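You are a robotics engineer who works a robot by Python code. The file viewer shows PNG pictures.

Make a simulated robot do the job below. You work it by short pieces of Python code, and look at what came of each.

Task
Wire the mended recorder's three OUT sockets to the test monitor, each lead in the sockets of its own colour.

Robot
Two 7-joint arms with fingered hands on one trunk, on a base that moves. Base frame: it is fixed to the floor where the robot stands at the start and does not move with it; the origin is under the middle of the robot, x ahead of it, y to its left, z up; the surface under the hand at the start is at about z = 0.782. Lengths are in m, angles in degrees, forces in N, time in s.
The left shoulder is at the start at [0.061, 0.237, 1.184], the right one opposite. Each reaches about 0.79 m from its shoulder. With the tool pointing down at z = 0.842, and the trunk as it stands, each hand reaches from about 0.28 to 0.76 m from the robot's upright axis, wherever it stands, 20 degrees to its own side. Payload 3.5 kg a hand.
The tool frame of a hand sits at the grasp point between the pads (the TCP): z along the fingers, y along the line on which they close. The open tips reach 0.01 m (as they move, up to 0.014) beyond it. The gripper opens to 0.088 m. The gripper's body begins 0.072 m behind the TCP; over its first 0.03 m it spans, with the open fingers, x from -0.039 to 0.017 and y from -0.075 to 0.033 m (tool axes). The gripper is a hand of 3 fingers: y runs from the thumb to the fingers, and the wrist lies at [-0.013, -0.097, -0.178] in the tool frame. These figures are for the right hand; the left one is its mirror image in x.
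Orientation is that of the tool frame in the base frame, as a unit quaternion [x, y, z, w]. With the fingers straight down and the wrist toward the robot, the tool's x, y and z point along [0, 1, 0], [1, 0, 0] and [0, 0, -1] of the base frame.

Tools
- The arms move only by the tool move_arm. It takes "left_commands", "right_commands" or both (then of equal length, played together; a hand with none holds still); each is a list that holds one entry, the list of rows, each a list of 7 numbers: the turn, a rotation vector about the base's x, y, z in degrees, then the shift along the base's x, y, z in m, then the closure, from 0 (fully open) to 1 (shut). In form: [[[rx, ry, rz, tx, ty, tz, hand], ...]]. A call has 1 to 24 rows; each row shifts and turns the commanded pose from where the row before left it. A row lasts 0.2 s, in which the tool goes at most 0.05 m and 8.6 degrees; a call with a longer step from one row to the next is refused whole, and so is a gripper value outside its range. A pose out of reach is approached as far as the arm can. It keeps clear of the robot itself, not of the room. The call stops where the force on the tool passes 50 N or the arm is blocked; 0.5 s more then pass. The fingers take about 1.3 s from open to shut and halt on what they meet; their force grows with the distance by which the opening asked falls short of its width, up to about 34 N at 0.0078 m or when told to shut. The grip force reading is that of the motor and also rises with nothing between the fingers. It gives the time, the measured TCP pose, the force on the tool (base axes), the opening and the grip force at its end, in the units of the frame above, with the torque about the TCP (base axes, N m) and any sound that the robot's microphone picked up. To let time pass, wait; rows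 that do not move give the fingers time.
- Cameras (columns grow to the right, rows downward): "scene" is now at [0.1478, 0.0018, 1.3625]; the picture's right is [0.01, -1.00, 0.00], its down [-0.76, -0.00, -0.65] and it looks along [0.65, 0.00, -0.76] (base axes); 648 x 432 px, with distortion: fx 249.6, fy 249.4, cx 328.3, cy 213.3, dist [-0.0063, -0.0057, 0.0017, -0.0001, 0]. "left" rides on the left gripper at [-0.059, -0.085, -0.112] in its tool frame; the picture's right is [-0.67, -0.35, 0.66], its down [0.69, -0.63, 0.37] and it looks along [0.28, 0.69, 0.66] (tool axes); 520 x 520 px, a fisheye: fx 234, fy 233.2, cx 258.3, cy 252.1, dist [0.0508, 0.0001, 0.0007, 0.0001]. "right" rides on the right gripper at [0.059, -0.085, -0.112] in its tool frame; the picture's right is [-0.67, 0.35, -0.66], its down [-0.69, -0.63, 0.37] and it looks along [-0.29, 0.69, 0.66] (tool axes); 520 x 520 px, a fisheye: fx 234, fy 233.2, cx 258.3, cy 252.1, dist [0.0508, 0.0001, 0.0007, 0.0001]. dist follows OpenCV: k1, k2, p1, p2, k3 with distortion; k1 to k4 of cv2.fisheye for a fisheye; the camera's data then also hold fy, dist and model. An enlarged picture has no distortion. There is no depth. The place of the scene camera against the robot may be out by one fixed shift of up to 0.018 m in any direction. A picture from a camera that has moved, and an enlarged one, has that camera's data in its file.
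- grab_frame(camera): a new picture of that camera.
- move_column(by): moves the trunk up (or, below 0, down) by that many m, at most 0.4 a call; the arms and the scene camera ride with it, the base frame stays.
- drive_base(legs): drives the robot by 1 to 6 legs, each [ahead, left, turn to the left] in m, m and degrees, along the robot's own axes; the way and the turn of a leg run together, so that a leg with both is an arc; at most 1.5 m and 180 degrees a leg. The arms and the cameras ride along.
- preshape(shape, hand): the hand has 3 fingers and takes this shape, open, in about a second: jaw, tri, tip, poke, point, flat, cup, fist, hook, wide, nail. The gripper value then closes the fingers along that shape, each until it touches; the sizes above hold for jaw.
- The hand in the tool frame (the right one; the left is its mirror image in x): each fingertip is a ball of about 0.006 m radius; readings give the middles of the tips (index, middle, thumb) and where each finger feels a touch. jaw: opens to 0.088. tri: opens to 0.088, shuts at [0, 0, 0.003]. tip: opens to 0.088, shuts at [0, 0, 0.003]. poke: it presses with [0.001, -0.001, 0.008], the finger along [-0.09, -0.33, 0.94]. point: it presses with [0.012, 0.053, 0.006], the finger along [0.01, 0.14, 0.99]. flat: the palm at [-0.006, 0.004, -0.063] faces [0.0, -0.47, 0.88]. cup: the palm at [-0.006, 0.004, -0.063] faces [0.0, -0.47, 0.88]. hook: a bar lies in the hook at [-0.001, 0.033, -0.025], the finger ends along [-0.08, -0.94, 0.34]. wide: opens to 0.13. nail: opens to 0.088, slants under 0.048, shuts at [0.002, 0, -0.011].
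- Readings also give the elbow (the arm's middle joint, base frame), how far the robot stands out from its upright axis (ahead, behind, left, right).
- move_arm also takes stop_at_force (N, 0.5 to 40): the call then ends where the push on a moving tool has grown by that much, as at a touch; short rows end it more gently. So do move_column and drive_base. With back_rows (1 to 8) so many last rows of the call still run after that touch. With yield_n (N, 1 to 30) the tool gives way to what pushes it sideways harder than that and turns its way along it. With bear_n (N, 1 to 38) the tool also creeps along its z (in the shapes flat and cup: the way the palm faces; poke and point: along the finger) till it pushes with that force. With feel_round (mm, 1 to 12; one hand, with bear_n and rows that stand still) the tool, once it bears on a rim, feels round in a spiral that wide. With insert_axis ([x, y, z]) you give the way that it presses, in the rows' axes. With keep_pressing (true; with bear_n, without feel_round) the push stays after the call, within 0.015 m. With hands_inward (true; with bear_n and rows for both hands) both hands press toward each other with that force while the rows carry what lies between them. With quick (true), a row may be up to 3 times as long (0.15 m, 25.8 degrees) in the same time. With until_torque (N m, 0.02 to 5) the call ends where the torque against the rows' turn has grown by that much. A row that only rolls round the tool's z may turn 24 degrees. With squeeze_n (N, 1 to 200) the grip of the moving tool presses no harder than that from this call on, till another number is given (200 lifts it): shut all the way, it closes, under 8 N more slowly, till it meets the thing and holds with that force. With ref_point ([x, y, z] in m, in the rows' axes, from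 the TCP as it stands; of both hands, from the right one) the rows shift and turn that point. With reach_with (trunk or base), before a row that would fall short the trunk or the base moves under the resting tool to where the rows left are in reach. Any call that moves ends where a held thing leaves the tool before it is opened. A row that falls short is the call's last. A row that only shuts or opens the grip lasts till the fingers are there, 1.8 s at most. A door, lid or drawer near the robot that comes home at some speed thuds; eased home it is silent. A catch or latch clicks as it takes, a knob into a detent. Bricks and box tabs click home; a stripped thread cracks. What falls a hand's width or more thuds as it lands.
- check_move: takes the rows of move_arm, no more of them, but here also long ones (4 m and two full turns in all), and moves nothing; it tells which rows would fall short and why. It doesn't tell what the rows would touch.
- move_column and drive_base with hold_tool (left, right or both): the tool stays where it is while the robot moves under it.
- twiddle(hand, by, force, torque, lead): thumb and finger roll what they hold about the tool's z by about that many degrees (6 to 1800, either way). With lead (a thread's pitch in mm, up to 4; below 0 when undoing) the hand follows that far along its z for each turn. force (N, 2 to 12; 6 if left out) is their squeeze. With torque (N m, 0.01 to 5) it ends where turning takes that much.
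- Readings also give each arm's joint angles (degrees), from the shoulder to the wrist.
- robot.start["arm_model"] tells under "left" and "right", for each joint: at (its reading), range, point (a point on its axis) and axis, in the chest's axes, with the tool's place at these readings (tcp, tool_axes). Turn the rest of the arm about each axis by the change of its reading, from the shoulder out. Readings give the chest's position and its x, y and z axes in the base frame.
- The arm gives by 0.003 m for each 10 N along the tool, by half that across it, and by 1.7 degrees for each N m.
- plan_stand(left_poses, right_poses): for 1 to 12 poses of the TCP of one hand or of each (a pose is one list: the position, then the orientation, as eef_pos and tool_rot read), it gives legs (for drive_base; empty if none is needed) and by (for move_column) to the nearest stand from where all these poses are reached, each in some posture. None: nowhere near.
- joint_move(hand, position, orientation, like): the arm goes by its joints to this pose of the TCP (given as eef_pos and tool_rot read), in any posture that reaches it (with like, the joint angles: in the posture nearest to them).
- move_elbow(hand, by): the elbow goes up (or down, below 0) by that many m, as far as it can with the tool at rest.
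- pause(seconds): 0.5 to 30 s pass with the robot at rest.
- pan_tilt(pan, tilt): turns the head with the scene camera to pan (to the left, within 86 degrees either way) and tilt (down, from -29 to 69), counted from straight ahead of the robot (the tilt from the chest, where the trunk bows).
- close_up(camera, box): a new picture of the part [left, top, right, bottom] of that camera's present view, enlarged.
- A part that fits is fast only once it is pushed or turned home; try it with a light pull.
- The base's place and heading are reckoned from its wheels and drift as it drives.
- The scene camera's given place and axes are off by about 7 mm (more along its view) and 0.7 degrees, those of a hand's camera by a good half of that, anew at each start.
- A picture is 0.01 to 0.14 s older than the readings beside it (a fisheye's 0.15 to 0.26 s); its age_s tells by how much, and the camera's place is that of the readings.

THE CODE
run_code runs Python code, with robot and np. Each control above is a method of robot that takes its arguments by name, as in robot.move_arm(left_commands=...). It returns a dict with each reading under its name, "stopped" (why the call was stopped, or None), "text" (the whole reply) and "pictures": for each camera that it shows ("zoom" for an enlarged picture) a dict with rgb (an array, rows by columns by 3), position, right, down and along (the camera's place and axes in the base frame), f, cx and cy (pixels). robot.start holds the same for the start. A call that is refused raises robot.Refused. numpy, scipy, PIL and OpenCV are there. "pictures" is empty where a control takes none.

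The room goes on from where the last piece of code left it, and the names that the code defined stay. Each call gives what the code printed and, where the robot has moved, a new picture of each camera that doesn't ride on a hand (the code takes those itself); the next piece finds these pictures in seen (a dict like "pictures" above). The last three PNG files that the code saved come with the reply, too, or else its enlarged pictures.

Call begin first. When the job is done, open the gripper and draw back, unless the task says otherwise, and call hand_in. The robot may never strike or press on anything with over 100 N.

Request:
begin()

```text
The code runs in /workdir/runs/start0.
clock: 0.0
left_eef_pos: [0.402, 0.276, 1.1475]
left_tool_rot: [0.707, 0.708, -0.001, 0.001]
left_wrist_force: [0.7, -0.4, -0.1]
left_moment: [-0.02, -0.02, 0.02]
left_width: 0.0875
left_grip_force: 0.0
left_shape: jaw
left_fingertips: [[-0.0047, 0.0488, 0.002], [0.0096, 0.0494, 0.0034], [0.0001, -0.0503, 0.0009]]
left_joint angles: [65.4, 95.7, -28.0, 133.4, 116.9, -100.3, 90.5]
left_elbow: [0.1471, 0.5191, 1.2573]
right_eef_pos: [0.4421, -0.1004, 1.1477]
right_tool_rot: [0.707, 0.707, -0.001, 0.0]
right_wrist_force: [0.6, -0.1, -0.1]
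right_moment: [-0.02, 0.0, 0.0]
right_width: 0.0876
right_grip_force: 0.2
right_shape: jaw
right_fingertips: [[0.0055, 0.0495, 0.0014], [-0.0088, 0.0493, 0.0023], [0.0006, -0.0495, 0.0004]]
right_joint angles: [161.9, 51.3, -136.6, 122.3, 111.7, -47.8, 98.9]
right_elbow: [0.1783, -0.3038, 1.4712]
trunk travel left (down, up): [-0.254, 0.2]
robot x, y, heading: [0.0004, 0.0015, -0.2]
stands out: [0.506, 0.23, 0.586, 0.371]
chest position: [0.005, 0.0009, 1.1787]
chest axes: [[0.994, -0.0001, -0.1094], [0.0, 1.0, -0.0009], [0.1094, 0.0009, 0.994]]
head pan, tilt: [0.3, 43.2]
at 0 s; pictures: scene
```

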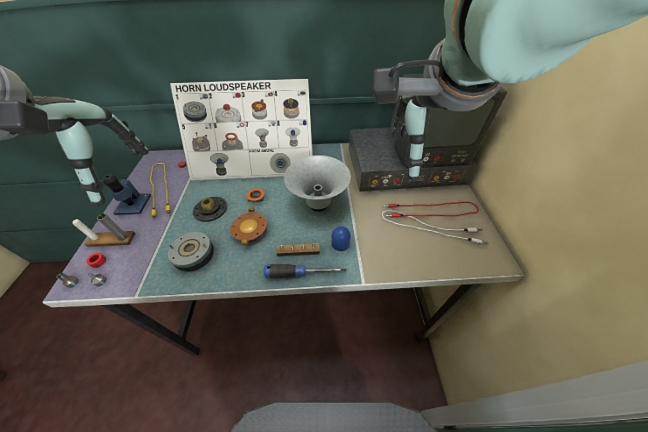

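```python
print(robot.start.keys())
print(robot.start['arm_model'])
p=robot.start['pictures']['scene']
print({k:v for k,v in p.items() if k!='rgb'})
r=robot.close_up(camera='scene',box=[340,80,520,200])
r=robot.close_up(camera='scene',box=[360,170,510,270])
r=robot.close_up(camera='scene',box=[90,140,210,230])
print(r['text'])
```

```text
dict_keys(['stopped', 'text', 'clock', 'left_eef_pos', 'left_tool_rot', 'left_wrist_force', 'left_moment', 'left_width', 'left_grip_force', 'left_shape', 'left_fingertips', 'left_joint angles', 'left_elbow', 'right_eef_pos', 'right_tool_rot', 'right_wrist_force', 'right_moment', 'right_width', 'right_grip_force', 'right_shape', 'right_fingertips', 'right_joint angles', 'right_elbow', 'trunk travel left (down, up)', 'robot x, y, heading', 'stands out', 'chest position', 'chest axes', 'head pan, tilt', 'pictures', 'arm_model'])
{'left': {'at': [65.37, 95.69, -27.96, 133.39, 116.87, -100.28, 90.54], 'range': [[-66.0, 170.0], [-23.0, 147.0], [-147.0, 147.0], [2.0, 144.0], [-164.0, 164.0], [-164.0, 164.0], [-172.0, 172.0]], 'point': [[0.0373, 0.1719, 0.0012], [0.0554, 0.2359, 0.0123], [0.0717, 0.3226, 0.0314], [0.1325, 0.5173, 0.0921], [0.1926, 0.4537, 0.1314], [0.2794, 0.2873, 0.182], [0.3171, 0.2873, 0.142]], 'axis': [[0.0007, -0.9551, -0.2964], [0.415, -0.2694, 0.869], [-0.1807, -0.9605, -0.2115], [0.593, 0.0651, -0.8026], [-0.4461, 0.8564, -0.2601], [-0.973, 0.0071, -0.2308], [-0.6865, -0.0009, 0.7271]], 'slides': [False, False, False, False, False, False, False], 'tcp': [0.3953, 0.2748, 0.016], 'tool_axes': [[-0.0011, 1.0, 0.0003], [0.9939, 0.001, 0.1107], [0.1107, 0.0004, -0.9939]]}, 'right': {'at': [161.88, 51.27, -136.61, 122.34, 111.69, -47.84, 98.88], 'range': [[-66.0, 170.0], [-23.0, 147.0], [-147.0, 147.0], [2.0, 144.0], [-164.0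, 164.0], [-164.0, 164.0], [-172.0, 172.0]], 'point': [[0.0374, -0.1741, 0.0008], [0.0435, -0.2301, 0.0379], [0.0666, -0.2575, 0.1208], [0.1439, -0.3046, 0.3134], [0.2127, -0.2429, 0.2879], [0.3193, -0.1152, 0.1871], [0.357, -0.1152, 0.1471]], 'axis': [[-0.0005, -0.9556, 0.2946], [0.9511, -0.0915, -0.2951], [0.2556, -0.3036, 0.9179], [-0.5272, 0.7521, 0.3955], [0.5479, 0.6566, -0.5183], [0.9654, 0.1332, 0.2244], [0.6869, 0.0007, -0.7267]], 'slides': [False, False, False, False, False, False, False], 'tcp': [0.4353, -0.1024, 0.0212], 'tool_axes': [[0.0002, 1.0, 0.0012], [0.9938, -0.0004, 0.1112], [0.1112, 0.0012, -0.9938]]}}
{'position': array([0.1478, 0.0018, 1.3625]), 'right': array([ 5.e-03, -1.e+00,  4.e-04]), 'down': array([-0.7601, -0.0041, -0.6498]), 'along': array([ 0.6498,  0.003 , -0.7601]), 'f': 249.6, 'cx': 328.3, 'cy': 213.3, 'fy': 249.4, 'dist': array([-0.0063, -0.0057,  0.0017, -0.0001,  0.    ]), 'model': 'radial', 'age_s': 0.052}
4.77 times; it has an f, cx and cy of its own
at 0 s; pictures: 002_zoom.png, 003_zoom.png, 004_zoom.png
```

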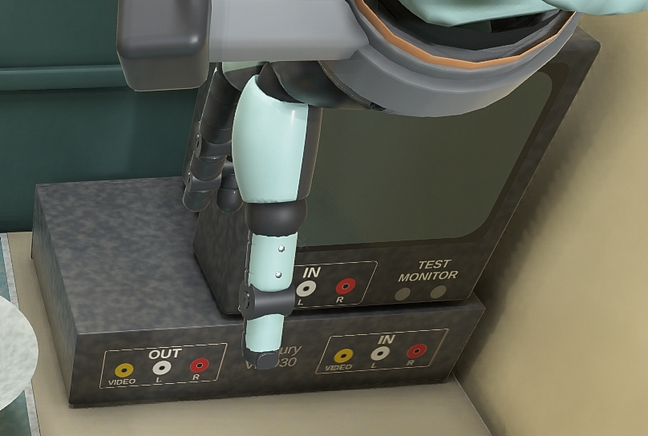

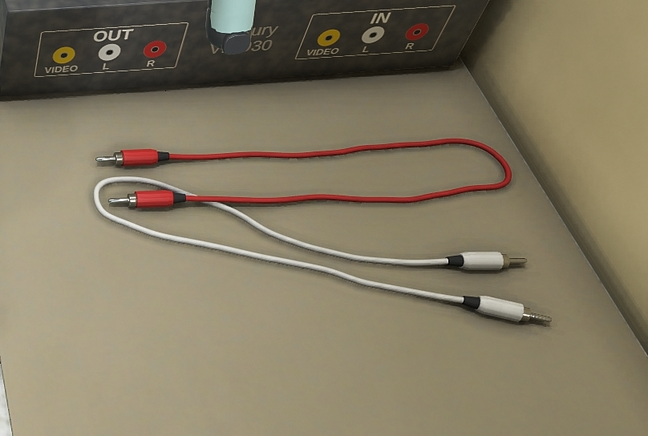

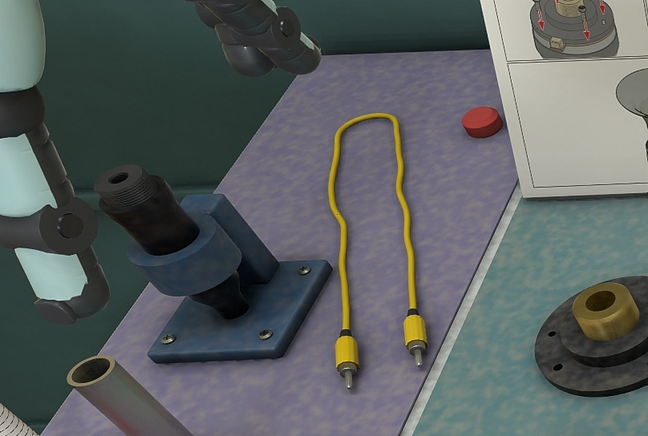

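```python
import cv2, numpy as np
from PIL import Image
from scipy.spatial.transform import Rotation as Rot
np.set_printoptions(precision=4,suppress=True)
def ray(p,u,v):
    if 'dist' in p and p.get('model') is not None and np.any(np.array(p['dist'])!=0):
        K=np.array([[p['f'],0,p['cx']],[0,p.get('fy',p['f']),p['cy']],[0,0,1.]])
        pt=np.array([[[u,v]]],float)
        if 'fish' in p['model']:
            xd=(u-p['cx'])/p['f']; yd=(v-p['cy'])/p.get('fy',p['f'])
            td=np.hypot(xd,yd); k=p['dist']; t=td
            for i in range(20):
                t=td/(1+k[0]*t**2+k[1]*t**4+k[2]*t**6+k[3]*t**8)
            s=np.sin(t)/max(td,1e-9)
            d=np.array([xd*s,yd*s,np.cos(t)])
        else:
            x,y=cv2.undistortPoints(pt,K,np.array(p['dist'],float))[0,0]
            d=np.array([x,y,1])
    else:
        d=np.array([(u-p['cx'])/p['f'],(v-p['cy'])/p.get('fy',p['f']),1])
    d=d[0]*np.array(p['right'])+d[1]*np.array(p['down'])+d[2]*np.array(p['along'])
    return np.array(p['position']),d/np.linalg.norm(d)
def onz(p,u,v,z):
    o,d=ray(p,u,v); return o+d*(z-o[2])/d[2]
def onplane(p,u,v,p0,n):
    o,d=ray(p,u,v); return o+d*np.dot(np.array(p0)-o,n)/np.dot(d,n)
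def proj(p,X):
    X=np.array(X)-p['position']
    c=np.array([X@p['right'],X@p['down'],X@p['along']])
    if 'dist' in p and p.get('model') is not None and np.any(np.array(p['dist'])!=0):
        k=p['dist']
        if 'fish' in p['model']:
            r=np.hypot(c[0],c[1]); t=np.arctan2(r,c[2]); td=t*(1+k[0]*t**2+k[1]*t**4+k[2]*t**6+k[3]*t**8)
            return np.array([p['cx']+p['f']*td*c[0]/r,p['cy']+p['fy']*td*c[1]/r])
        K=np.array([[p['f'],0,p['cx']],[0,p.get('fy',p['f']),p['cy']],[0,0,1.]])
        return cv2.projectPoints(c[None],np.zeros(3),np.zeros(3),K,np.array(k,float))[0][0,0]
    return np.array([p['cx']+p['f']*c[0]/c[2],p['cy']+p.get('fy',p['f'])*c[1]/c[2]])
def tri(rays):
    A=np.zeros((3,3));b=np.zeros(3)
    for o,d in rays:
        M=np.eye(3)-np.outer(d,d);A+=M;b+=M@o
    X=np.linalg.solve(A,b)
    return X,[round(float(np.linalg.norm((np.eye(3)-np.outer(d,d))@(X-o))),4) for o,d in rays]
def save(p,name,scale=1):
    im=Image.fromarray(p['rgb'] if isinstance(p,dict) else p)
    if scale!=1: im=im.resize((int(im.width*scale),int(im.height*scale)),Image.BICUBIC)
    im.save(name)
def grab(c):
    r=robot.grab_frame(camera=c); return r['pictures'][c]
def zoom(c,box):
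    r=robot.close_up(camera=c,box=[int(round(b)) for b in box]); return r['pictures']['zoom']
S0=robot.start['pictures']['scene']
for n,(u,v,z) in dict(rec_bl=(359.5,191.5,.782),rec_br=(467,184.5,.782),tbl_fr=(523,278,.782),tbl_fl=(45,301,.782),tbl_bl=(148,151,.782),red1=(390,206,.788),red2=(394,215,.788),w1=(471,230,.788),w2=(476,240,.788),y1=(154,212,.788),y2=(167,208,.788),yloop=(159,162,.785),horn=(318,177,.88),redloop=(478,209,.785)).items():
    print(n,onz(S0,u,v,z))
a=grab('left');b=grab('right');save(a,'l.png',1.5);save(b,'r.png',1.5)
print({k:v for k,v in b.items() if k!='rgb'})
```

```text
rec_bl [ 0.7396 -0.0987  0.782 ]
rec_br [ 0.7765 -0.4682  0.782 ]
tbl_fr [ 0.433  -0.4877  0.782 ]
tbl_fl [0.3662 0.6804 0.782 ]
tbl_bl [0.9636 0.7134 0.782 ]
red1 [ 0.6699 -0.1876  0.788 ]
red2 [ 0.6334 -0.1939  0.788 ]
w1 [ 0.5785 -0.4063  0.788 ]
w2 [ 0.5438 -0.4076  0.788 ]
y1 [0.6422 0.5367 0.788 ]
y2 [0.6586 0.5036 0.788 ]
yloop [0.8904 0.6349 0.785 ]
horn [0.6991 0.0343 0.88  ]
redloop [ 0.6622 -0.4603  0.785 ]
{'position': array([ 0.3579, -0.0417,  1.2606]), 'right': array([ 0.3487, -0.6695,  0.6559]), 'down': array([-0.63  , -0.6855, -0.3647]), 'along': array([ 0.6938, -0.2861, -0.6609]), 'f': 234.0, 'cx': 258.3, 'cy': 252.1, 'fy': 233.2, 'dist': array([0.0508, 0.0001, 0.0007, 0.0001]), 'model': 'fisheye', 'age_s': 0.203}
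at 0 s; pictures: l.png, r.png
```

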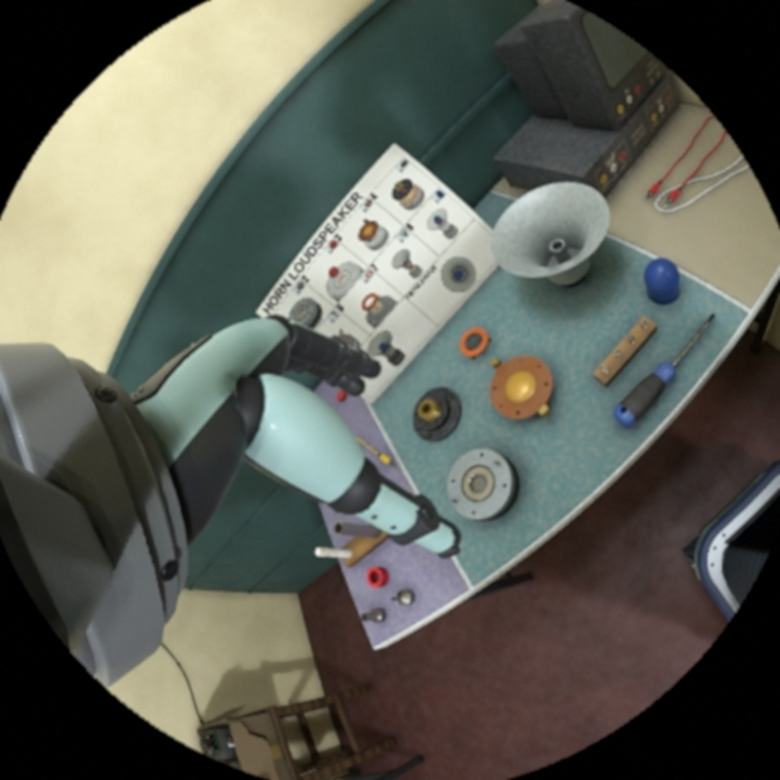

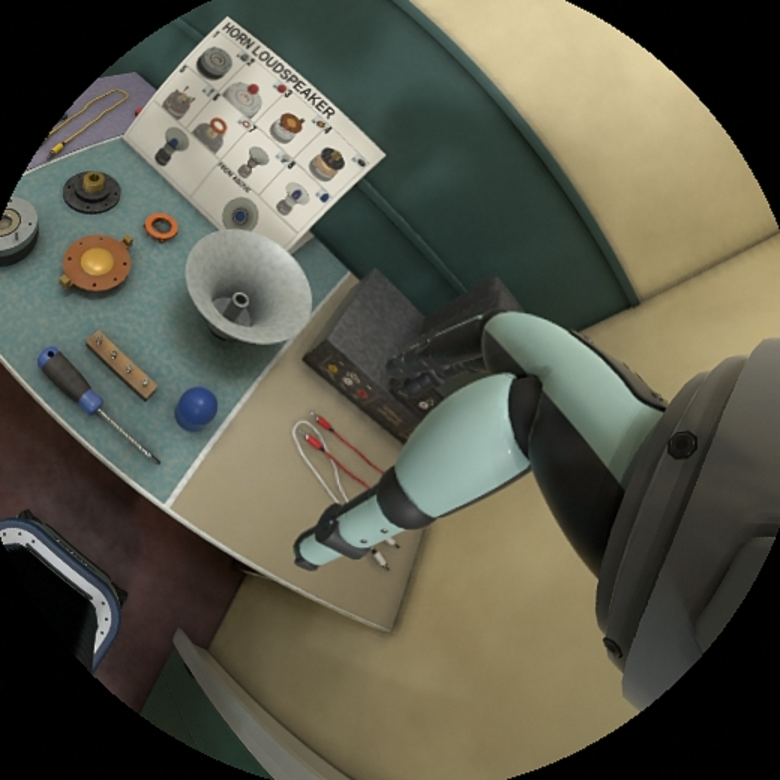

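```python
ims=[]
for pan,tilt in [(-65,45),(65,45),(0,69)]:
    r=robot.pan_tilt(pan=pan,tilt=tilt); p=grab('scene'); ims.append(p); save(p,f'look{len(ims)}.png',1.5)
r=robot.pan_tilt(pan=-20,tilt=40)
print(r['text'])
```

```text
clock: 7.4
left_eef_pos: [0.4023, 0.2761, 1.1479]
left_tool_rot: [0.707, 0.708, -0.001, 0.0]
left_wrist_force: [-0.8, -0.4, 0.4]
left_moment: [0.02, 0.0, 0.0]
left_width: 0.0875
left_grip_force: 0.1
left_shape: jaw
left_fingertips: [[-0.0047, 0.0488, 0.002], [0.0096, 0.0494, 0.0034], [0.0001, -0.0503, 0.0009]]
left_joint angles: [65.4, 95.6, -28.0, 133.3, 117.0, -100.4, 90.5]
left_elbow: [0.1471, 0.5191, 1.2573]
right_eef_pos: [0.4424, -0.1003, 1.1474]
right_tool_rot: [0.707, 0.707, -0.002, 0.0]
right_wrist_force: [-0.4, 0.0, -0.8]
right_moment: [0.01, 0.01, 0.01]
right_width: 0.0876
right_grip_force: 0.1
right_shape: jaw
right_fingertips: [[0.0055, 0.0495, 0.0014], [-0.0088, 0.0493, 0.0023], [0.0006, -0.0495, 0.0004]]
right_joint angles: [161.8, 51.2, -136.6, 122.3, 111.8, -47.9, 98.8]
right_elbow: [0.1821, -0.3034, 1.4712]
trunk travel left (down, up): [-0.254, 0.2]
robot x, y, heading: [0.0004, 0.0015, -0.2]
stands out: [0.507, 0.23, 0.586, 0.37]
chest position: [0.005, 0.0009, 1.1787]
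chest axes: [[0.994, -0.0001, -0.1094], [0.0, 1.0, -0.0009], [0.1094, 0.0009, 0.994]]
head pan, tilt: [-20.0, 40.1]
at 7 s; pictures: scene, look1.png, look2.png, look3.png
```

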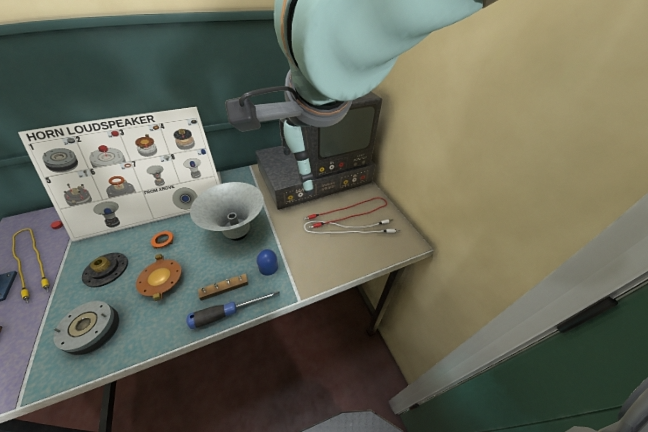

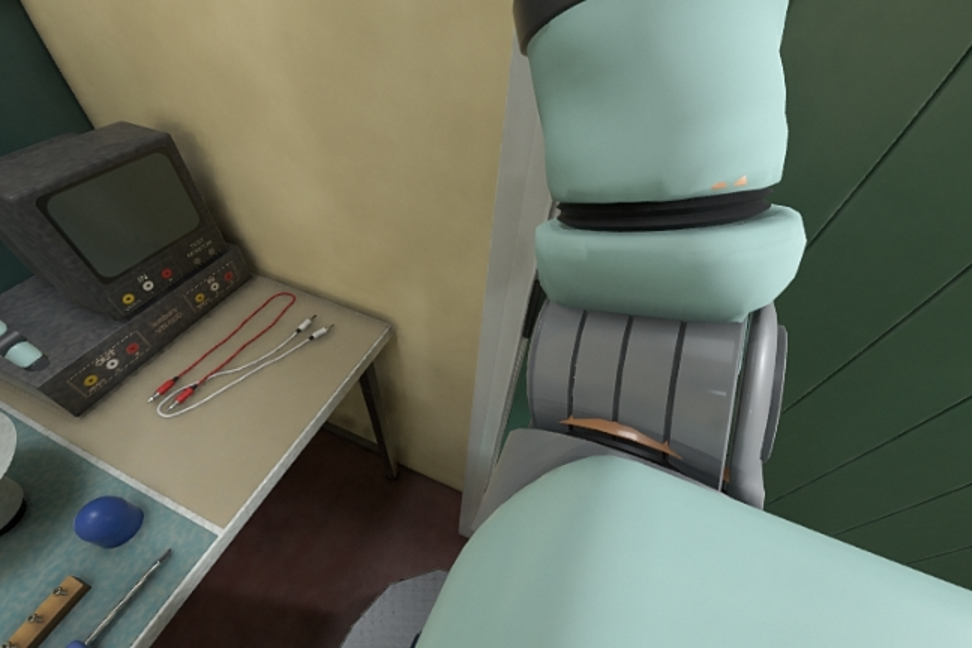

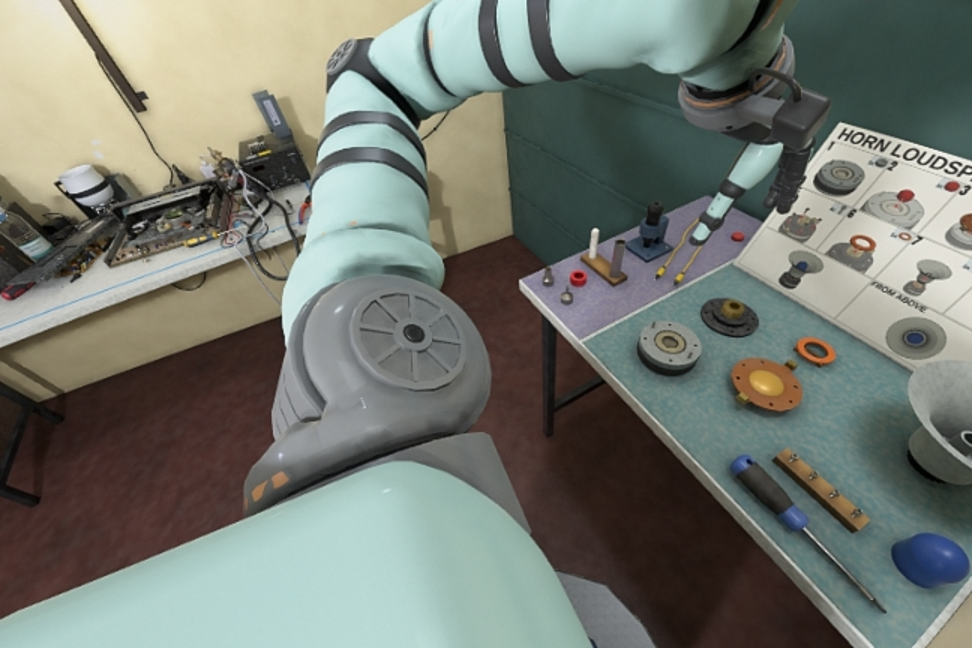

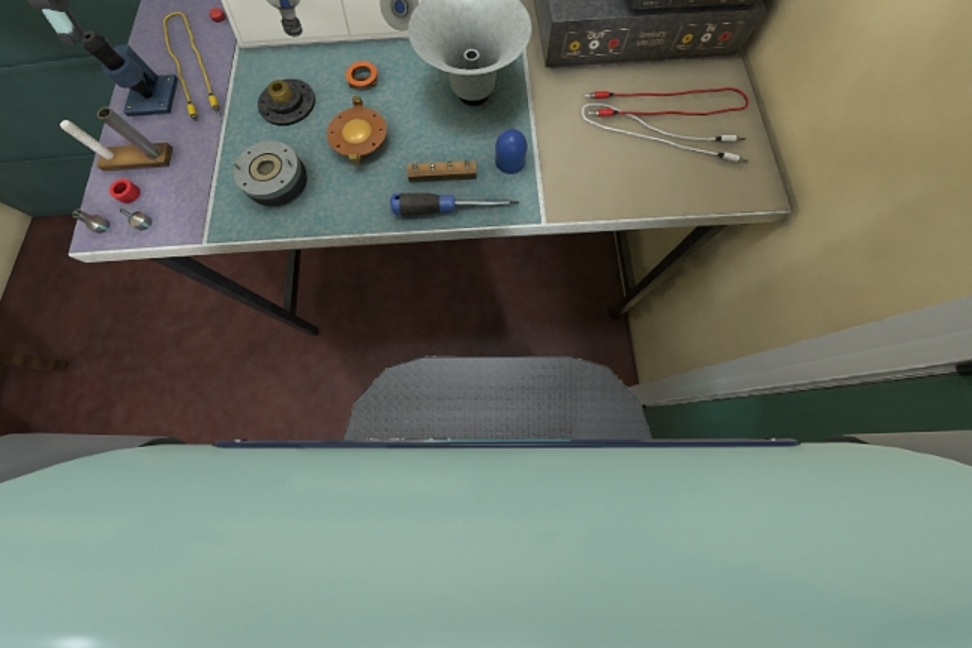

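```python
r=robot.pan_tilt(pan=-40,tilt=40)
S1=grab('scene'); print({k:v for k,v in S1.items() if k!='rgb'})
c=proj(S1,[0.76,-0.28,0.85]);print(c)
Z1=zoom('scene',[c[0]-66,c[1]-44,c[0]+66,c[1]+44]); save(Z1,'z1.png',1.6)
c=proj(S1,[0.64,-0.21,0.79]);print(c)
Z2=zoom('scene',[c[0]-54,c[1]-36,c[0]+54,c[1]+36]); save(Z2,'z2.png',1.6)
c=proj(S1,[0.57,-0.39,0.79]);print(c)
Z3=zoom('scene',[c[0]-54,c[1]-36,c[0]+54,c[1]+36]); save(Z3,'z3.png',1.6)
print({k:v for k,v in Z1.items() if k!='rgb'})
```

```text
{'position': array([ 0.1271, -0.0663,  1.3705]), 'right': array([-0.6397, -0.7653,  0.0711]), 'down': array([-0.5733,  0.4134, -0.7074]), 'along': array([ 0.512 , -0.4933, -0.7033]), 'f': 249.6, 'cx': 328.3, 'cy': 213.3, 'fy': 249.4, 'dist': array([-0.0063, -0.0057,  0.0017, -0.0001,  0.    ]), 'model': 'radial', 'age_s': 0.033}
[241.0772 187.373 ]
[241.0582 232.5739]
[304.1557 220.4955]
{'position': array([ 0.1271, -0.0663,  1.3705]), 'right': array([-0.6397, -0.7653,  0.0711]), 'down': array([-0.5733,  0.4134, -0.7074]), 'along': array([ 0.512 , -0.4933, -0.7033]), 'f': 1218.2, 'cx': 751.7, 'cy': 347.8, 'age_s': 0.033}
at 9 s; pictures: scene, z1.png, z2.png, z3.png
```

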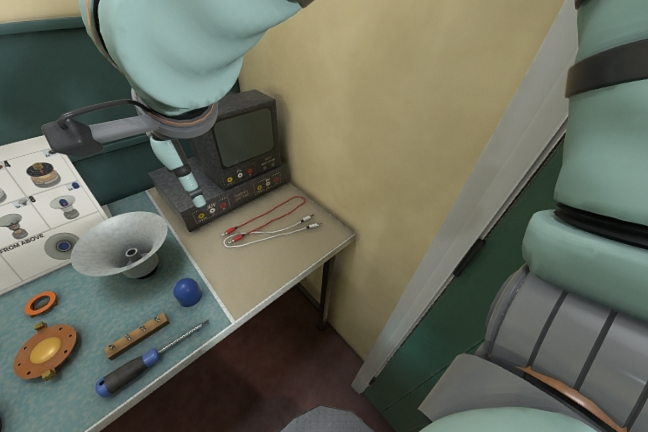

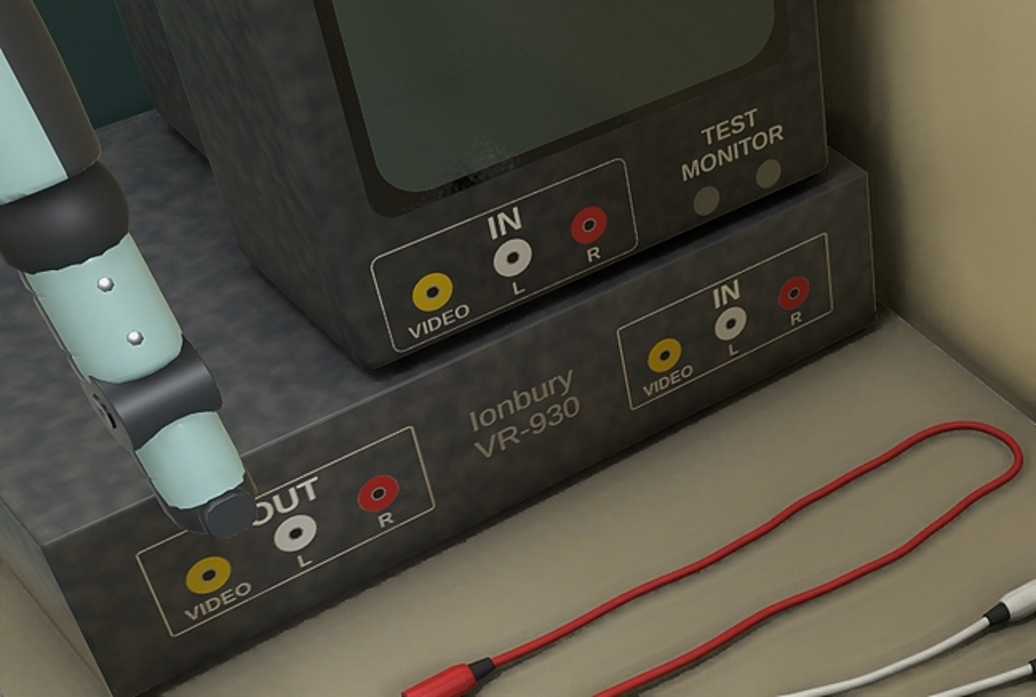

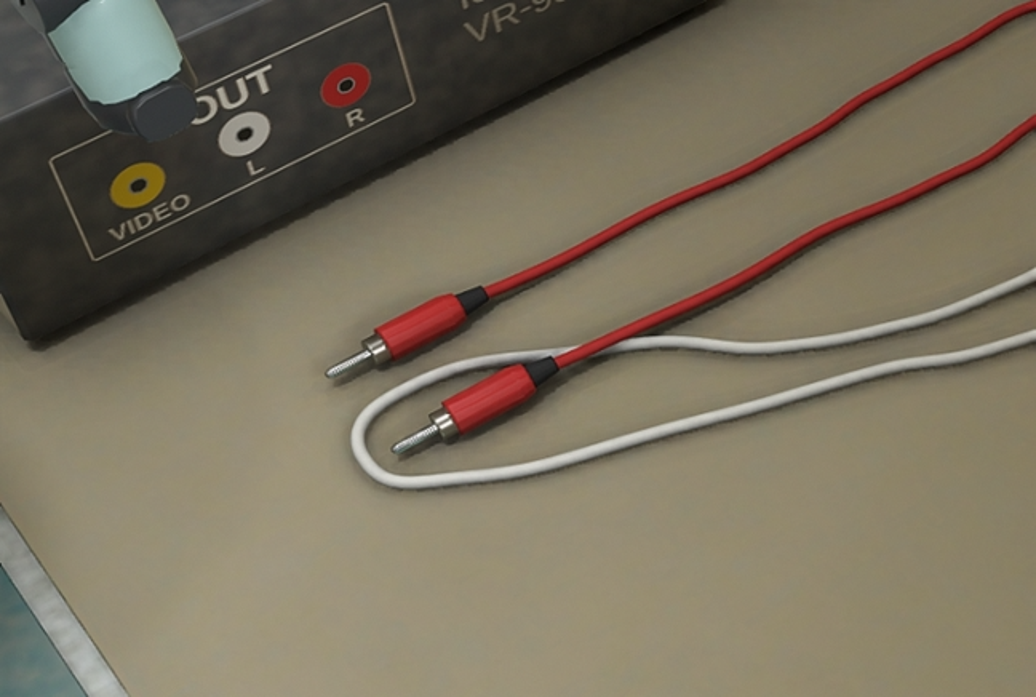

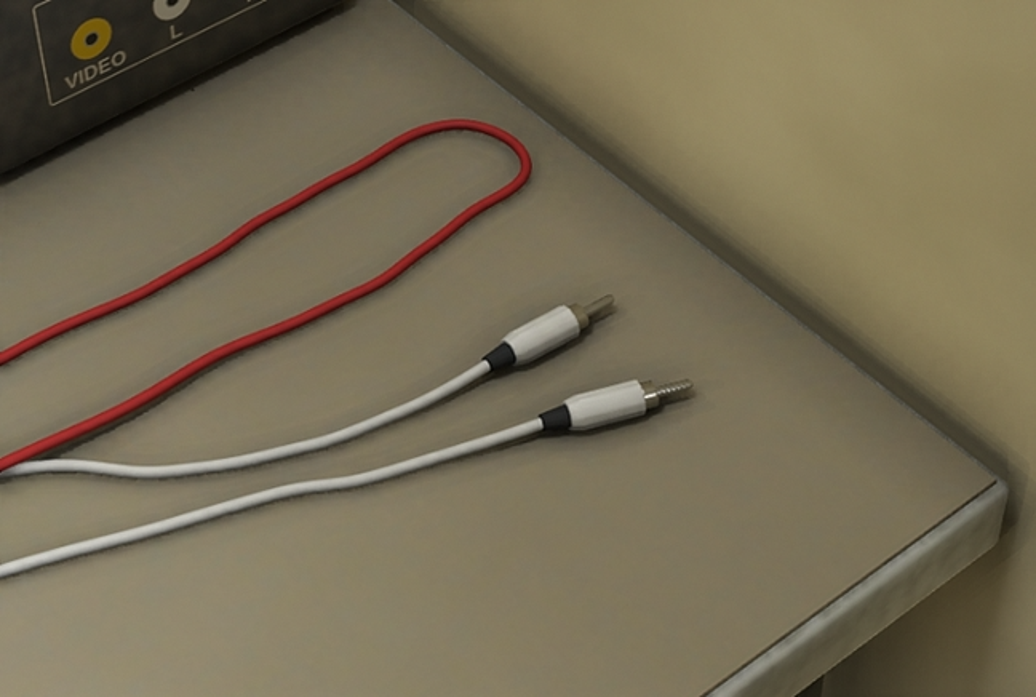

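```python
k=1/1.6
def P(p,u,v,z): return onz(p,u*k,v*k,z)
for n,(p,pts) in dict(r1=(Z2,[(326,377),(366,353),(384,344),(461,305),(487,293)]),r2=(Z2,[(392,452),(433,428),(450,418),(529,375),(556,363)]),w1=(Z3,[(613,298),(587,312),(574,318),(509,351),(486,362)]),w2=(Z3,[(692,384),(659,394),(643,398),(568,416),(540,423)])).items():
    X=np.array([P(p,u,v,.7885) for u,v in pts]); print(n,X[[0,2,3]],np.linalg.norm(np.diff(X,axis=0),axis=1), np.degrees(np.arctan2(*(X[0]-X[-1])[[1,0]])))
A=P(Z2,28,345,.782);B=P(Z1,876,318,.782);print(A,B)
t=(B-A)/np.linalg.norm(B-A);n=np.cross([0,0,1],t);print(t,n,np.degrees(np.arctan2(n[1],n[0])))
for nm,(u,v) in dict(oy=(208,575),ow=(295,533),orr=(378,494),iy=(664,355),iw=(730,323),ir=(793,292),my=(432,292),mw=(512,258),mr=(588,225),topl=(48,545),topr=(867,172)).items():
    print(nm,onplane(Z1,u*k,v*k,A,n))
print(np.linalg.norm(P(Z2,418,310,.7885)-P(Z2,435,340,.7885)))
```

```text
r1 [[ 0.6641 -0.1582  0.7885]
 [ 0.6663 -0.1775  0.7885]
 [ 0.6675 -0.2032  0.7885]] [0.0136 0.0059 0.0257 0.0087] 93.57079769336308
r2 [[ 0.6254 -0.1617  0.7885]
 [ 0.6274 -0.1808  0.7885]
 [ 0.6289 -0.2071  0.7885]] [0.0135 0.0057 0.0263 0.0087] 93.27903784836725
w1 [[ 0.574  -0.4319  0.7885]
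 [ 0.5741 -0.4154  0.7885]
 [ 0.5745 -0.3887  0.7885]] [0.0112 0.0053 0.0267 0.0091] -91.03727298835733
w2 [[ 0.5269 -0.4286  0.7885]
 [ 0.5315 -0.4117  0.7885]
 [ 0.5397 -0.3871  0.7885]] [0.012  0.0056 0.0259 0.0096] -107.23422668747556
[ 0.7351 -0.0929  0.782 ] [ 0.7724 -0.4553  0.782 ]
[ 0.1023 -0.9948  0.    ] [ 0.9948  0.1023 -0.    ] 5.872804835014669
oy [ 0.7399 -0.139   0.8215]
ow [ 0.7434 -0.1733  0.8213]
orr [ 0.747  -0.2077  0.8206]
iy [ 0.7607 -0.3411  0.8201]
iw [ 0.7642 -0.3756  0.82  ]
ir [ 0.7678 -0.41    0.8201]
my [ 0.7512 -0.2491  0.8999]
mw [ 0.7547 -0.283   0.8996]
mr [ 0.7582 -0.317   0.8995]
topl [ 0.7354 -0.0951  0.8664]
topr [ 0.7724 -0.4551  0.865 ]
0.01462716847832829
at 9 s; pictures: none, as the robot has not moved
```

```python
import time
LAST=[robot.start]
def upd(r): LAST[0]=r; return r
def st():
    return LAST[0]
def pose(h,r=None):
    r=r or st(); return np.array(r[h+'_eef_pos'],float),Rot.from_quat(r[h+'_tool_rot'])
def brief(r,hs=('left','right')):
    print('t',r['clock'],'stopped',r['stopped'])
    for h in hs:
        print(h,r[h+'_eef_pos'],r[h+'_tool_rot'],'F',r[h+'_wrist_force'],'M',r[h+'_moment'],'w',r[h+'_width'],'g',r[h+'_grip_force'],'elb',r[h+'_elbow'],'q',r[h+'_joint angles'])
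r=upd(robot.move_arm(left_commands=[[[0,0,0,0,0,0,0.84]]],right_commands=[[[0,0,0,0,0,0,0.84]]]))
print(r['text'])
r=upd(robot.pan_tilt(pan=0,tilt=25))
S=grab('scene')
c=proj(S,pose('right')[0]+[0,0,0.04]);Z=zoom('scene',[c[0]-150,c[1]-120,c[0]+150,c[1]+80]);save(Z,'z1.png',1.5)
c=proj(S,pose('left')[0]+[0,0,0.04]);Z=zoom('scene',[max(0,c[0]-150),c[1]-120,c[0]+150,c[1]+80]);save(Z,'z2.png',1.5)
b=grab('right');save(b,'r.png',1.5)
```

```text
clock: 11.2
left_eef_pos: [0.3999, 0.2766, 1.1494]
left_tool_rot: [0.707, 0.708, -0.001, 0.0]
left_wrist_force: [0.1, -0.4, -1.1]
left_mean force: [-0.25, -0.14, -0.06]
left_moment: [0.03, -0.02, 0.01]
left_width: 0.0134
left_grip_force: 0.0
left_shape: jaw
left_fingertips: [[-0.0054, 0.0132, 0.0028], [0.0091, 0.0131, 0.0035], [0.0003, -0.0139, 0.0035]]
left_joint angles: [65.8, 95.8, -28.0, 133.4, 117.4, -100.6, 90.8]
left_elbow: [0.1471, 0.5191, 1.2573]
right_eef_pos: [0.4405, -0.0998, 1.1511]
right_tool_rot: [0.707, 0.707, -0.001, 0.001]
right_wrist_force: [0.0, 0.1, -0.5]
right_mean force: [-0.16, 0.0, -0.06]
right_moment: [-0.01, 0.0, 0.02]
right_width: 0.0139
right_grip_force: 0.1
right_shape: jaw
right_fingertips: [[0.0056, 0.0129, 0.0034], [-0.0094, 0.013, 0.0039], [-0.0004, -0.0131, 0.0024]]
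right_joint angles: [162.2, 51.5, -136.6, 122.5, 112.1, -48.1, 98.6]
right_elbow: [0.1788, -0.305, 1.4745]
left joints allow a turn about the tool's z of: [90.0, -50.0]
right joints allow a turn about the tool's z of: [80.0, -120.0]
trunk travel left (down, up): [-0.254, 0.2]
robot x, y, heading: [0.0004, 0.0015, -0.2]
stands out: [0.487, 0.23, 0.585, 0.372]
chest position: [0.0048, 0.0008, 1.1788]
chest axes: [[0.994, -0.0001, -0.1092], [0.0, 1.0, -0.0008], [0.1092, 0.0008, 0.994]]
head pan, tilt: [-40.1, 40.1]
at 13 s; pictures: scene, z1.png, z2.png, r.png
```

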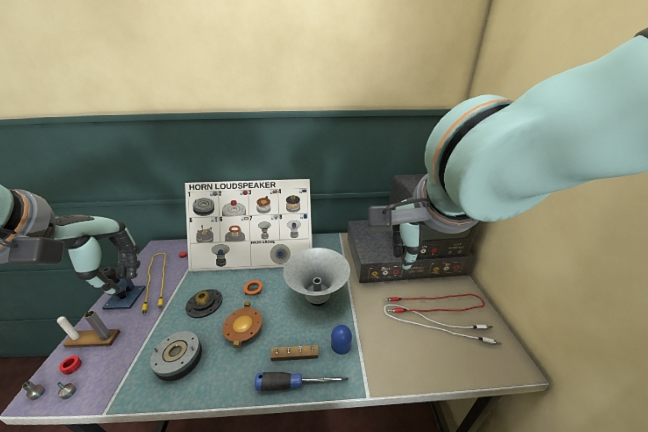

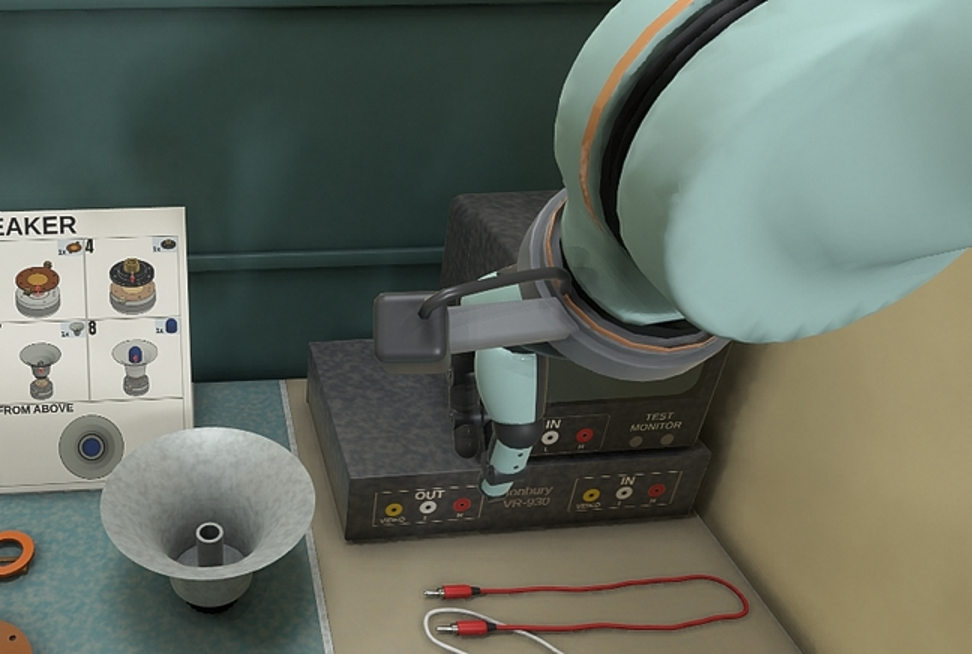

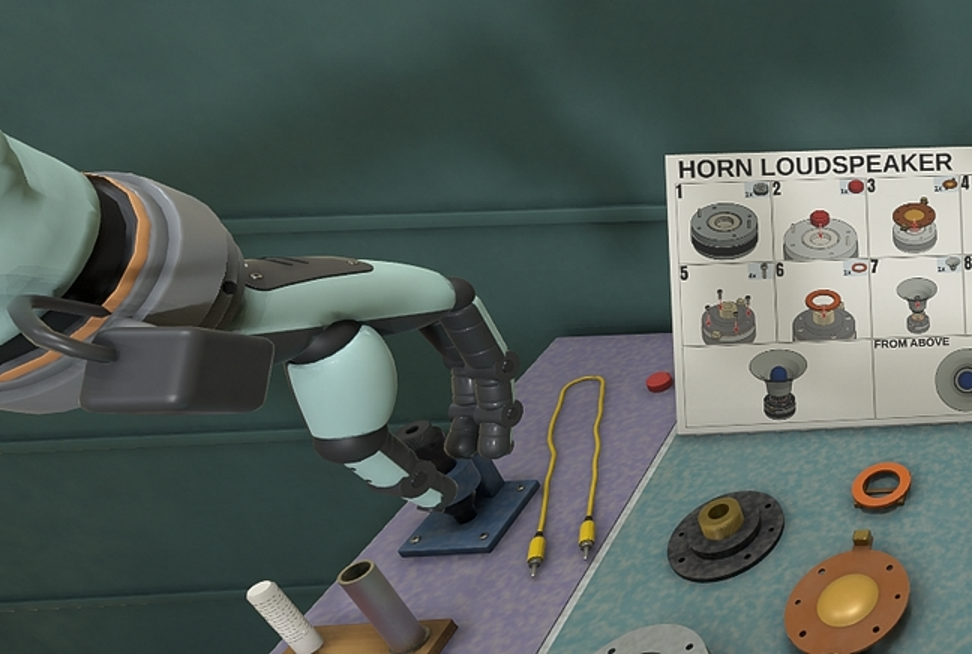

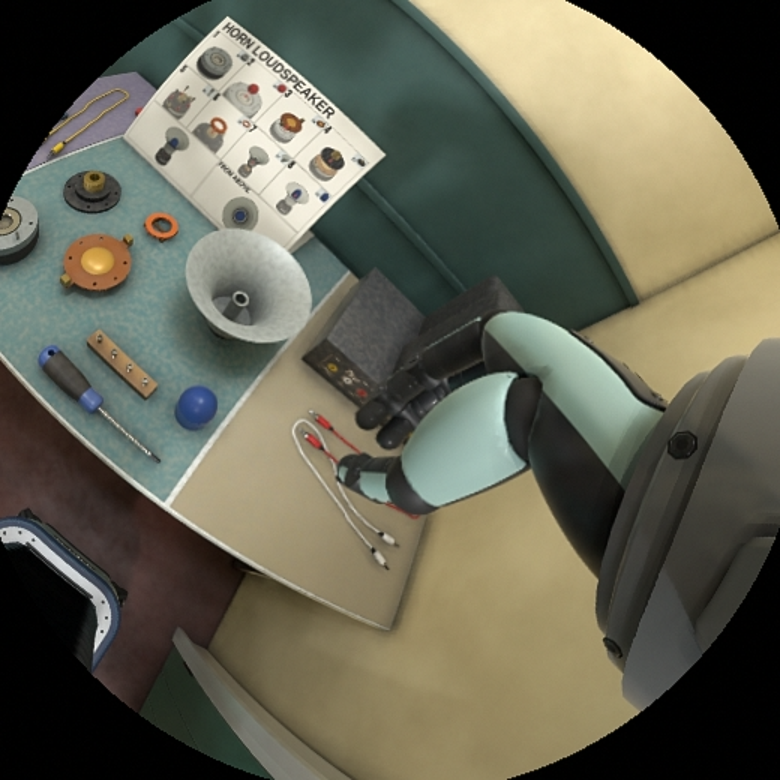

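```python
from scipy.optimize import least_squares
AM=robot.start['arm_model']
def chest(r=None):
    r=r or st(); return np.array(r['chest position']),np.array(r['chest axes']).T
def fk(h,q,ch=None):
    m=AM[h]; cp,cR=ch if ch is not None else chest()
    R=np.eye(3);t=np.zeros(3);pts=[]
    for i in range(7):
        a=np.array(m['axis'][i]);a=a/np.linalg.norm(a);p=np.array(m['point'][i])
        pts.append(cp+cR@(R@p+t))
        Ri=Rot.from_rotvec(a*np.radians(q[i]-m['at'][i])).as_matrix()
        t=R@(p-Ri@p)+t;R=R@Ri
    return cp+cR@(R@np.array(m['tcp'])+t),cR@R@np.array(m['tool_axes']).T,np.array(pts)
for h in ('left','right'):
    p,R,pts=fk(h,st()[h+'_joint angles']);print(p,pose(h)[0]);print((pts-p)@R)
# triangulate horn rim and the monitor from the hand cameras + scene
print('horn centre',tri([ray(S0,318,177),ray(b,250/1.5,285/1.5),ray(a,552/1.5,232/1.5)]))
hz=tri([ray(S0,318,177),ray(b,250/1.5,285/1.5),ray(a,552/1.5,232/1.5)])[0][2]
print(onz(S0,284.5,177,hz),onz(S0,350.5,177,hz))
print('mon top left', onplane(ims[0],37/1.5,200/1.5,A+n*0.01,n), onplane(ims[0],0/1.5,155/1.5,A+n*0.01,n),onplane(ims[0],167/1.5,133/1.5,A+n*0.01,n))
print('wall floor',onz(ims[2],627/1.5,315/1.5,0),onz(ims[2],640/1.5,385/1.5,0),onz(ims[2],647/1.5,405/1.5,0), onz(S1,355,390,0), onz(S1,362,394,0),onz(S1,330,325,0))
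for z in (0.15,0.25,0.35): print('base front',z,onz(ims[2],500/1.5,357/1.5,z),onz(ims[2],650/1.5,435/1.5,z))
print('table',onz(ims[2],790/1.5,211/1.5,.782),onz(ims[2],70/1.5,255/1.5,.782),onz(ims[2],545/1.5,224/1.5,.782),onz(ims[2],742/1.5,57/1.5,.782))
print('legs',onz(ims[2],316/1.5,332/1.5,0),onz(ims[2],615/1.5,314/1.5,0))
```

```text
[0.3986 0.2749 1.1527] [0.4002 0.2767 1.1493]
[[-0.1017 -0.3566 -0.0228]
 [-0.0378 -0.3372 -0.032 ]
 [ 0.0489 -0.3188 -0.0494]
 [ 0.2433 -0.2514 -0.1038]
 [ 0.1794 -0.1878 -0.1366]
 [ 0.0127 -0.0968 -0.1778]
 [ 0.0126 -0.0638 -0.1339]]
[ 0.4389 -0.1025  1.1534] [ 0.4407 -0.1001  1.1507]
[[-0.0706 -0.3966 -0.0225]
 [-0.1266 -0.3865 -0.0587]
 [-0.1544 -0.3548 -0.1386]
 [-0.2026 -0.2575 -0.3217]
 [-0.1407 -0.1919 -0.2891]
 [-0.0126 -0.0968 -0.1778]
 [-0.0127 -0.0638 -0.1338]]
horn centre (array([0.6829, 0.0382, 0.8882]), [0.0065, 0.0028, 0.0046])
[0.6893 0.1295 0.8882] [ 0.6903 -0.0591  0.8882]
mon top left [ 0.7603 -0.2396  1.0757] [ 0.7602 -0.239   1.1346] [ 0.7801 -0.4324  1.09  ]
wall floor [ 0.4841 -0.4953  0.    ] [ 0.2285 -0.5178  0.    ] [ 0.1599 -0.5353  0.    ] [ 0.1691 -0.3893  0.    ] [ 0.1378 -0.4036  0.    ] [ 0.4646 -0.4878  0.    ]
base front 0.15 [ 0.3016 -0.0228  0.15  ] [ 0.0657 -0.4746  0.15  ]
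base front 0.25 [ 0.2851 -0.0207  0.25  ] [ 0.0692 -0.4342  0.25  ]
base front 0.35 [ 0.2686 -0.0187  0.35  ] [ 0.0728 -0.3938  0.35  ]
table [ 0.4432 -0.4913  0.782 ] [0.3625 0.6854 0.782 ] [ 0.416  -0.0836  0.782 ] [ 0.7735 -0.4709  0.782 ]
legs [0.4168 0.645  0.    ] [ 0.4878 -0.4512  0.    ]
at 13 s; pictures: none, as the robot has not moved
```

```python
r=upd(robot.pan_tilt(pan=-45,tilt=62))
D1=grab('scene');save(D1,'d1.png',1.6)
r=upd(robot.pan_tilt(pan=-50,tilt=0))
D2=grab('scene');save(D2,'d2.png',1.6)
a2=grab('left')
Zb=zoom('right',[0,300,260,520]);save(Zb,'d3.png',1.5)
print(D1['position'],D2['position'])
```

```text
[ 0.0973 -0.0529  1.3384] [ 0.1303 -0.0876  1.4514]
at 16 s; pictures: scene, d1.png, d2.png, d3.png
```

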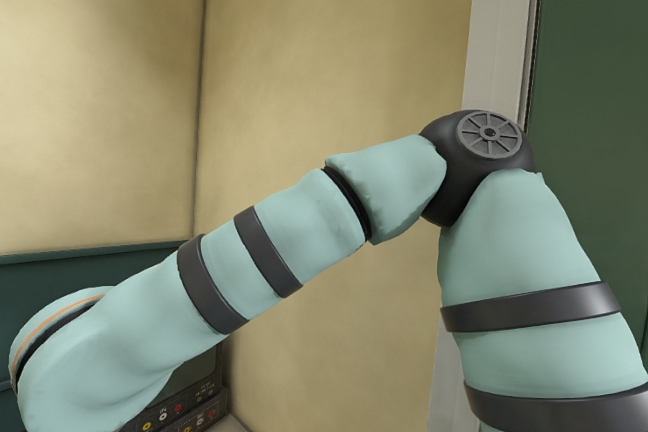

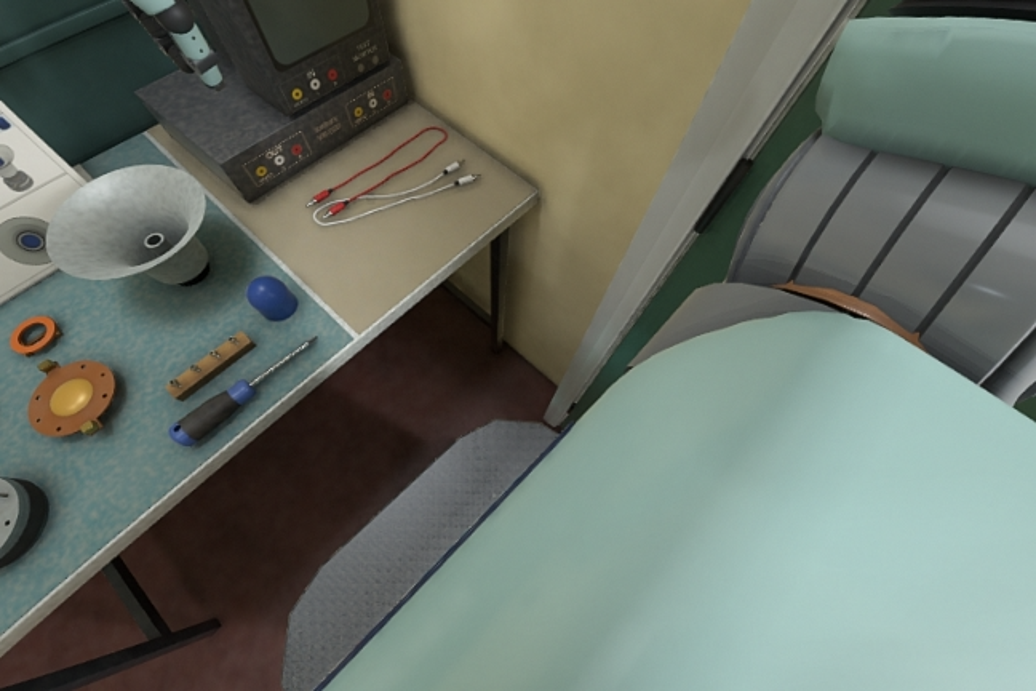

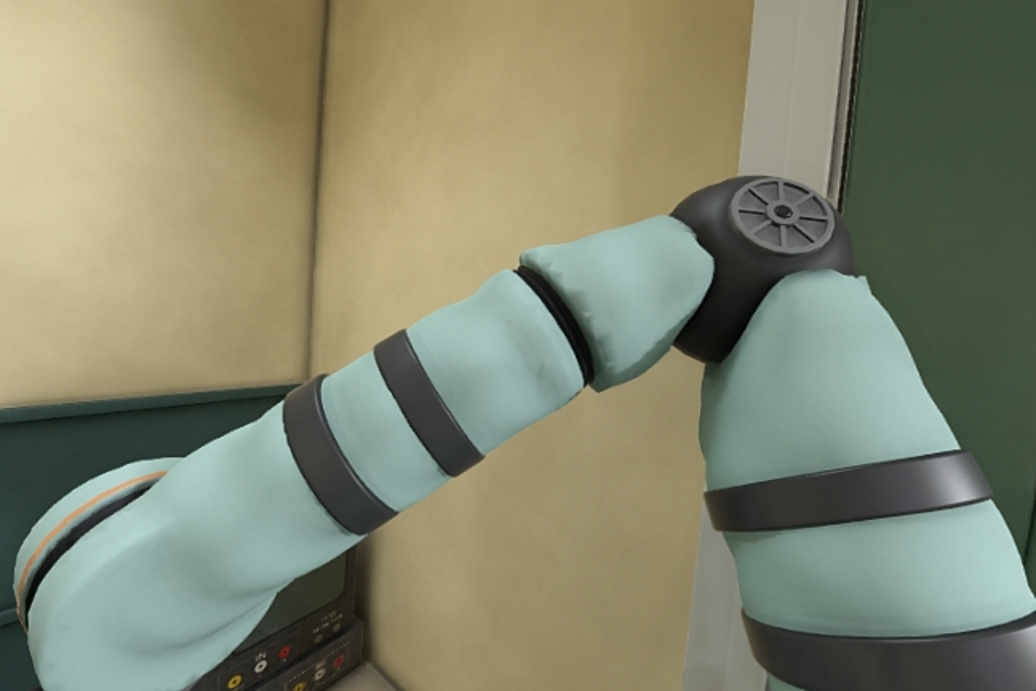

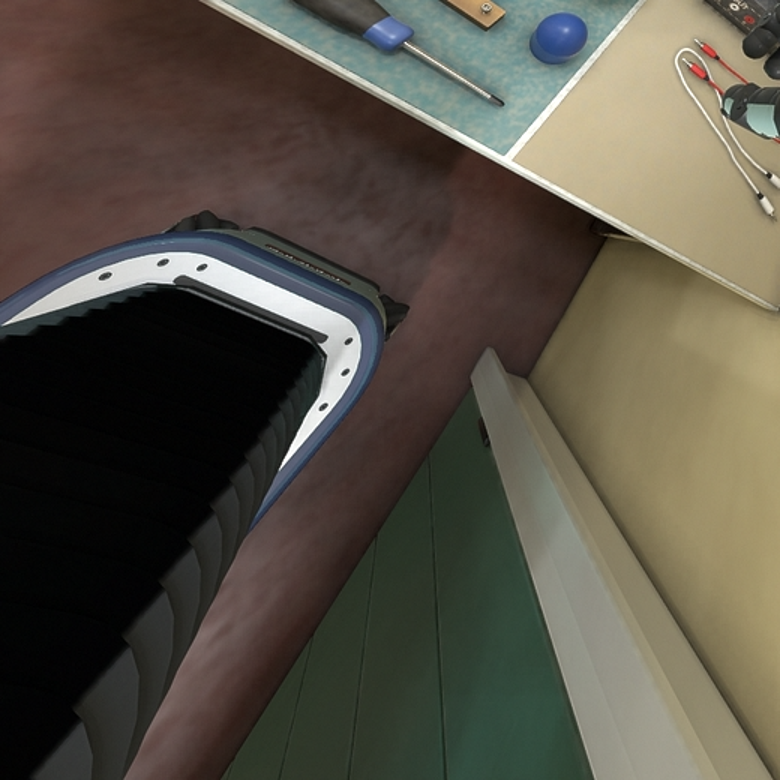

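```python
for nm,(u,v) in dict(tip=(490,348),tip2=(472,378),wallc=(527,378),wall2=(606,240),door1=(470,392),door2=(375,540),door3=(240,765),wheelR=(408,310),wheelL=(195,215)).items():
    print(nm,onz(Zb,u/1.5,v/1.5,0))
for nm,(u,v) in dict(bf=(300,255),br=(385,340),br2=(260,520),bl=(60,270)).items():
    print(nm,onz(Zb,u/1.5,v/1.5,0.2))
for nm,(u,v) in dict(tip=(545,422),tip2=(555,430),wallc=(558,387),w2=(505,342)).items():
    print(nm,onz(D1,u/1.6,v/1.6,0))
print(tri([ray(D1,545/1.6,422/1.6),ray(Zb,490/1.5,348/1.5)]))
print('chest thing',tri([ray(D1,497/1.6,420/1.6),ray(ims[2],578/1.5,358/1.5)]))
```

```text
tip [ 0.2045 -0.3836  0.    ]
tip2 [ 0.155  -0.3889  0.    ]
wallc [ 0.1866 -0.4984  0.    ]
wall2 [ 0.4789 -0.4839  0.    ]
door1 [ 0.1365 -0.403   0.    ]
door2 [-0.0563 -0.4118  0.    ]
door3 [-0.2508 -0.4325  0.    ]
wheelR [ 0.2048 -0.1879  0.    ]
wheelL [0.2015 0.2101 0.    ]
bf [0.2341 0.0265 0.2   ]
br [ 0.1879 -0.1688  0.2   ]
br2 [ 0.0019 -0.1998  0.2   ]
bl [0.1357 0.2106 0.2   ]
tip [ 0.1829 -0.3792  0.    ]
tip2 [ 0.1407 -0.3842  0.    ]
wallc [ 0.237 -0.501  0.   ]
w2 [ 0.4885 -0.4833  0.    ]
(array([ 0.1906, -0.41  , -0.1117]), [0.0036, 0.0036])
chest thing (array([ 0.2221, -0.1745,  0.5704]), [0.0086, 0.0086])
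at 16 s; pictures: none, as the robot has not moved
```

```python
print(ims[2]['position'])
print('gray thing',tri([ray(S0,333,402),ray(ims[2],500/1.5,357/1.5)]))
Za=zoom('left',[380,260,520,440]);save(Za,'d1.png',1.5)
r=robot.check_move(left_commands=[[[0,0,-60,0,0,0,0.84]]]);print(r['text']);print(r.keys())
```

```text
[0.1075 0.0015 1.3288]
gray thing (array([ 0.1733, -0.0058,  0.9295]), [0.001, 0.001])
every row is in reach
left fingertips at the last pose, as now bent (base frame): [[0.403, 0.262, 1.147], [0.415, 0.269, 1.147], [0.394, 0.288, 1.147]]
dict_keys(['stopped', 'text', 'every row is in reach', 'left fingertips at the last pose, as now bent (base frame)', 'pictures'])
at 16 s; pictures: scene, d1.png
```

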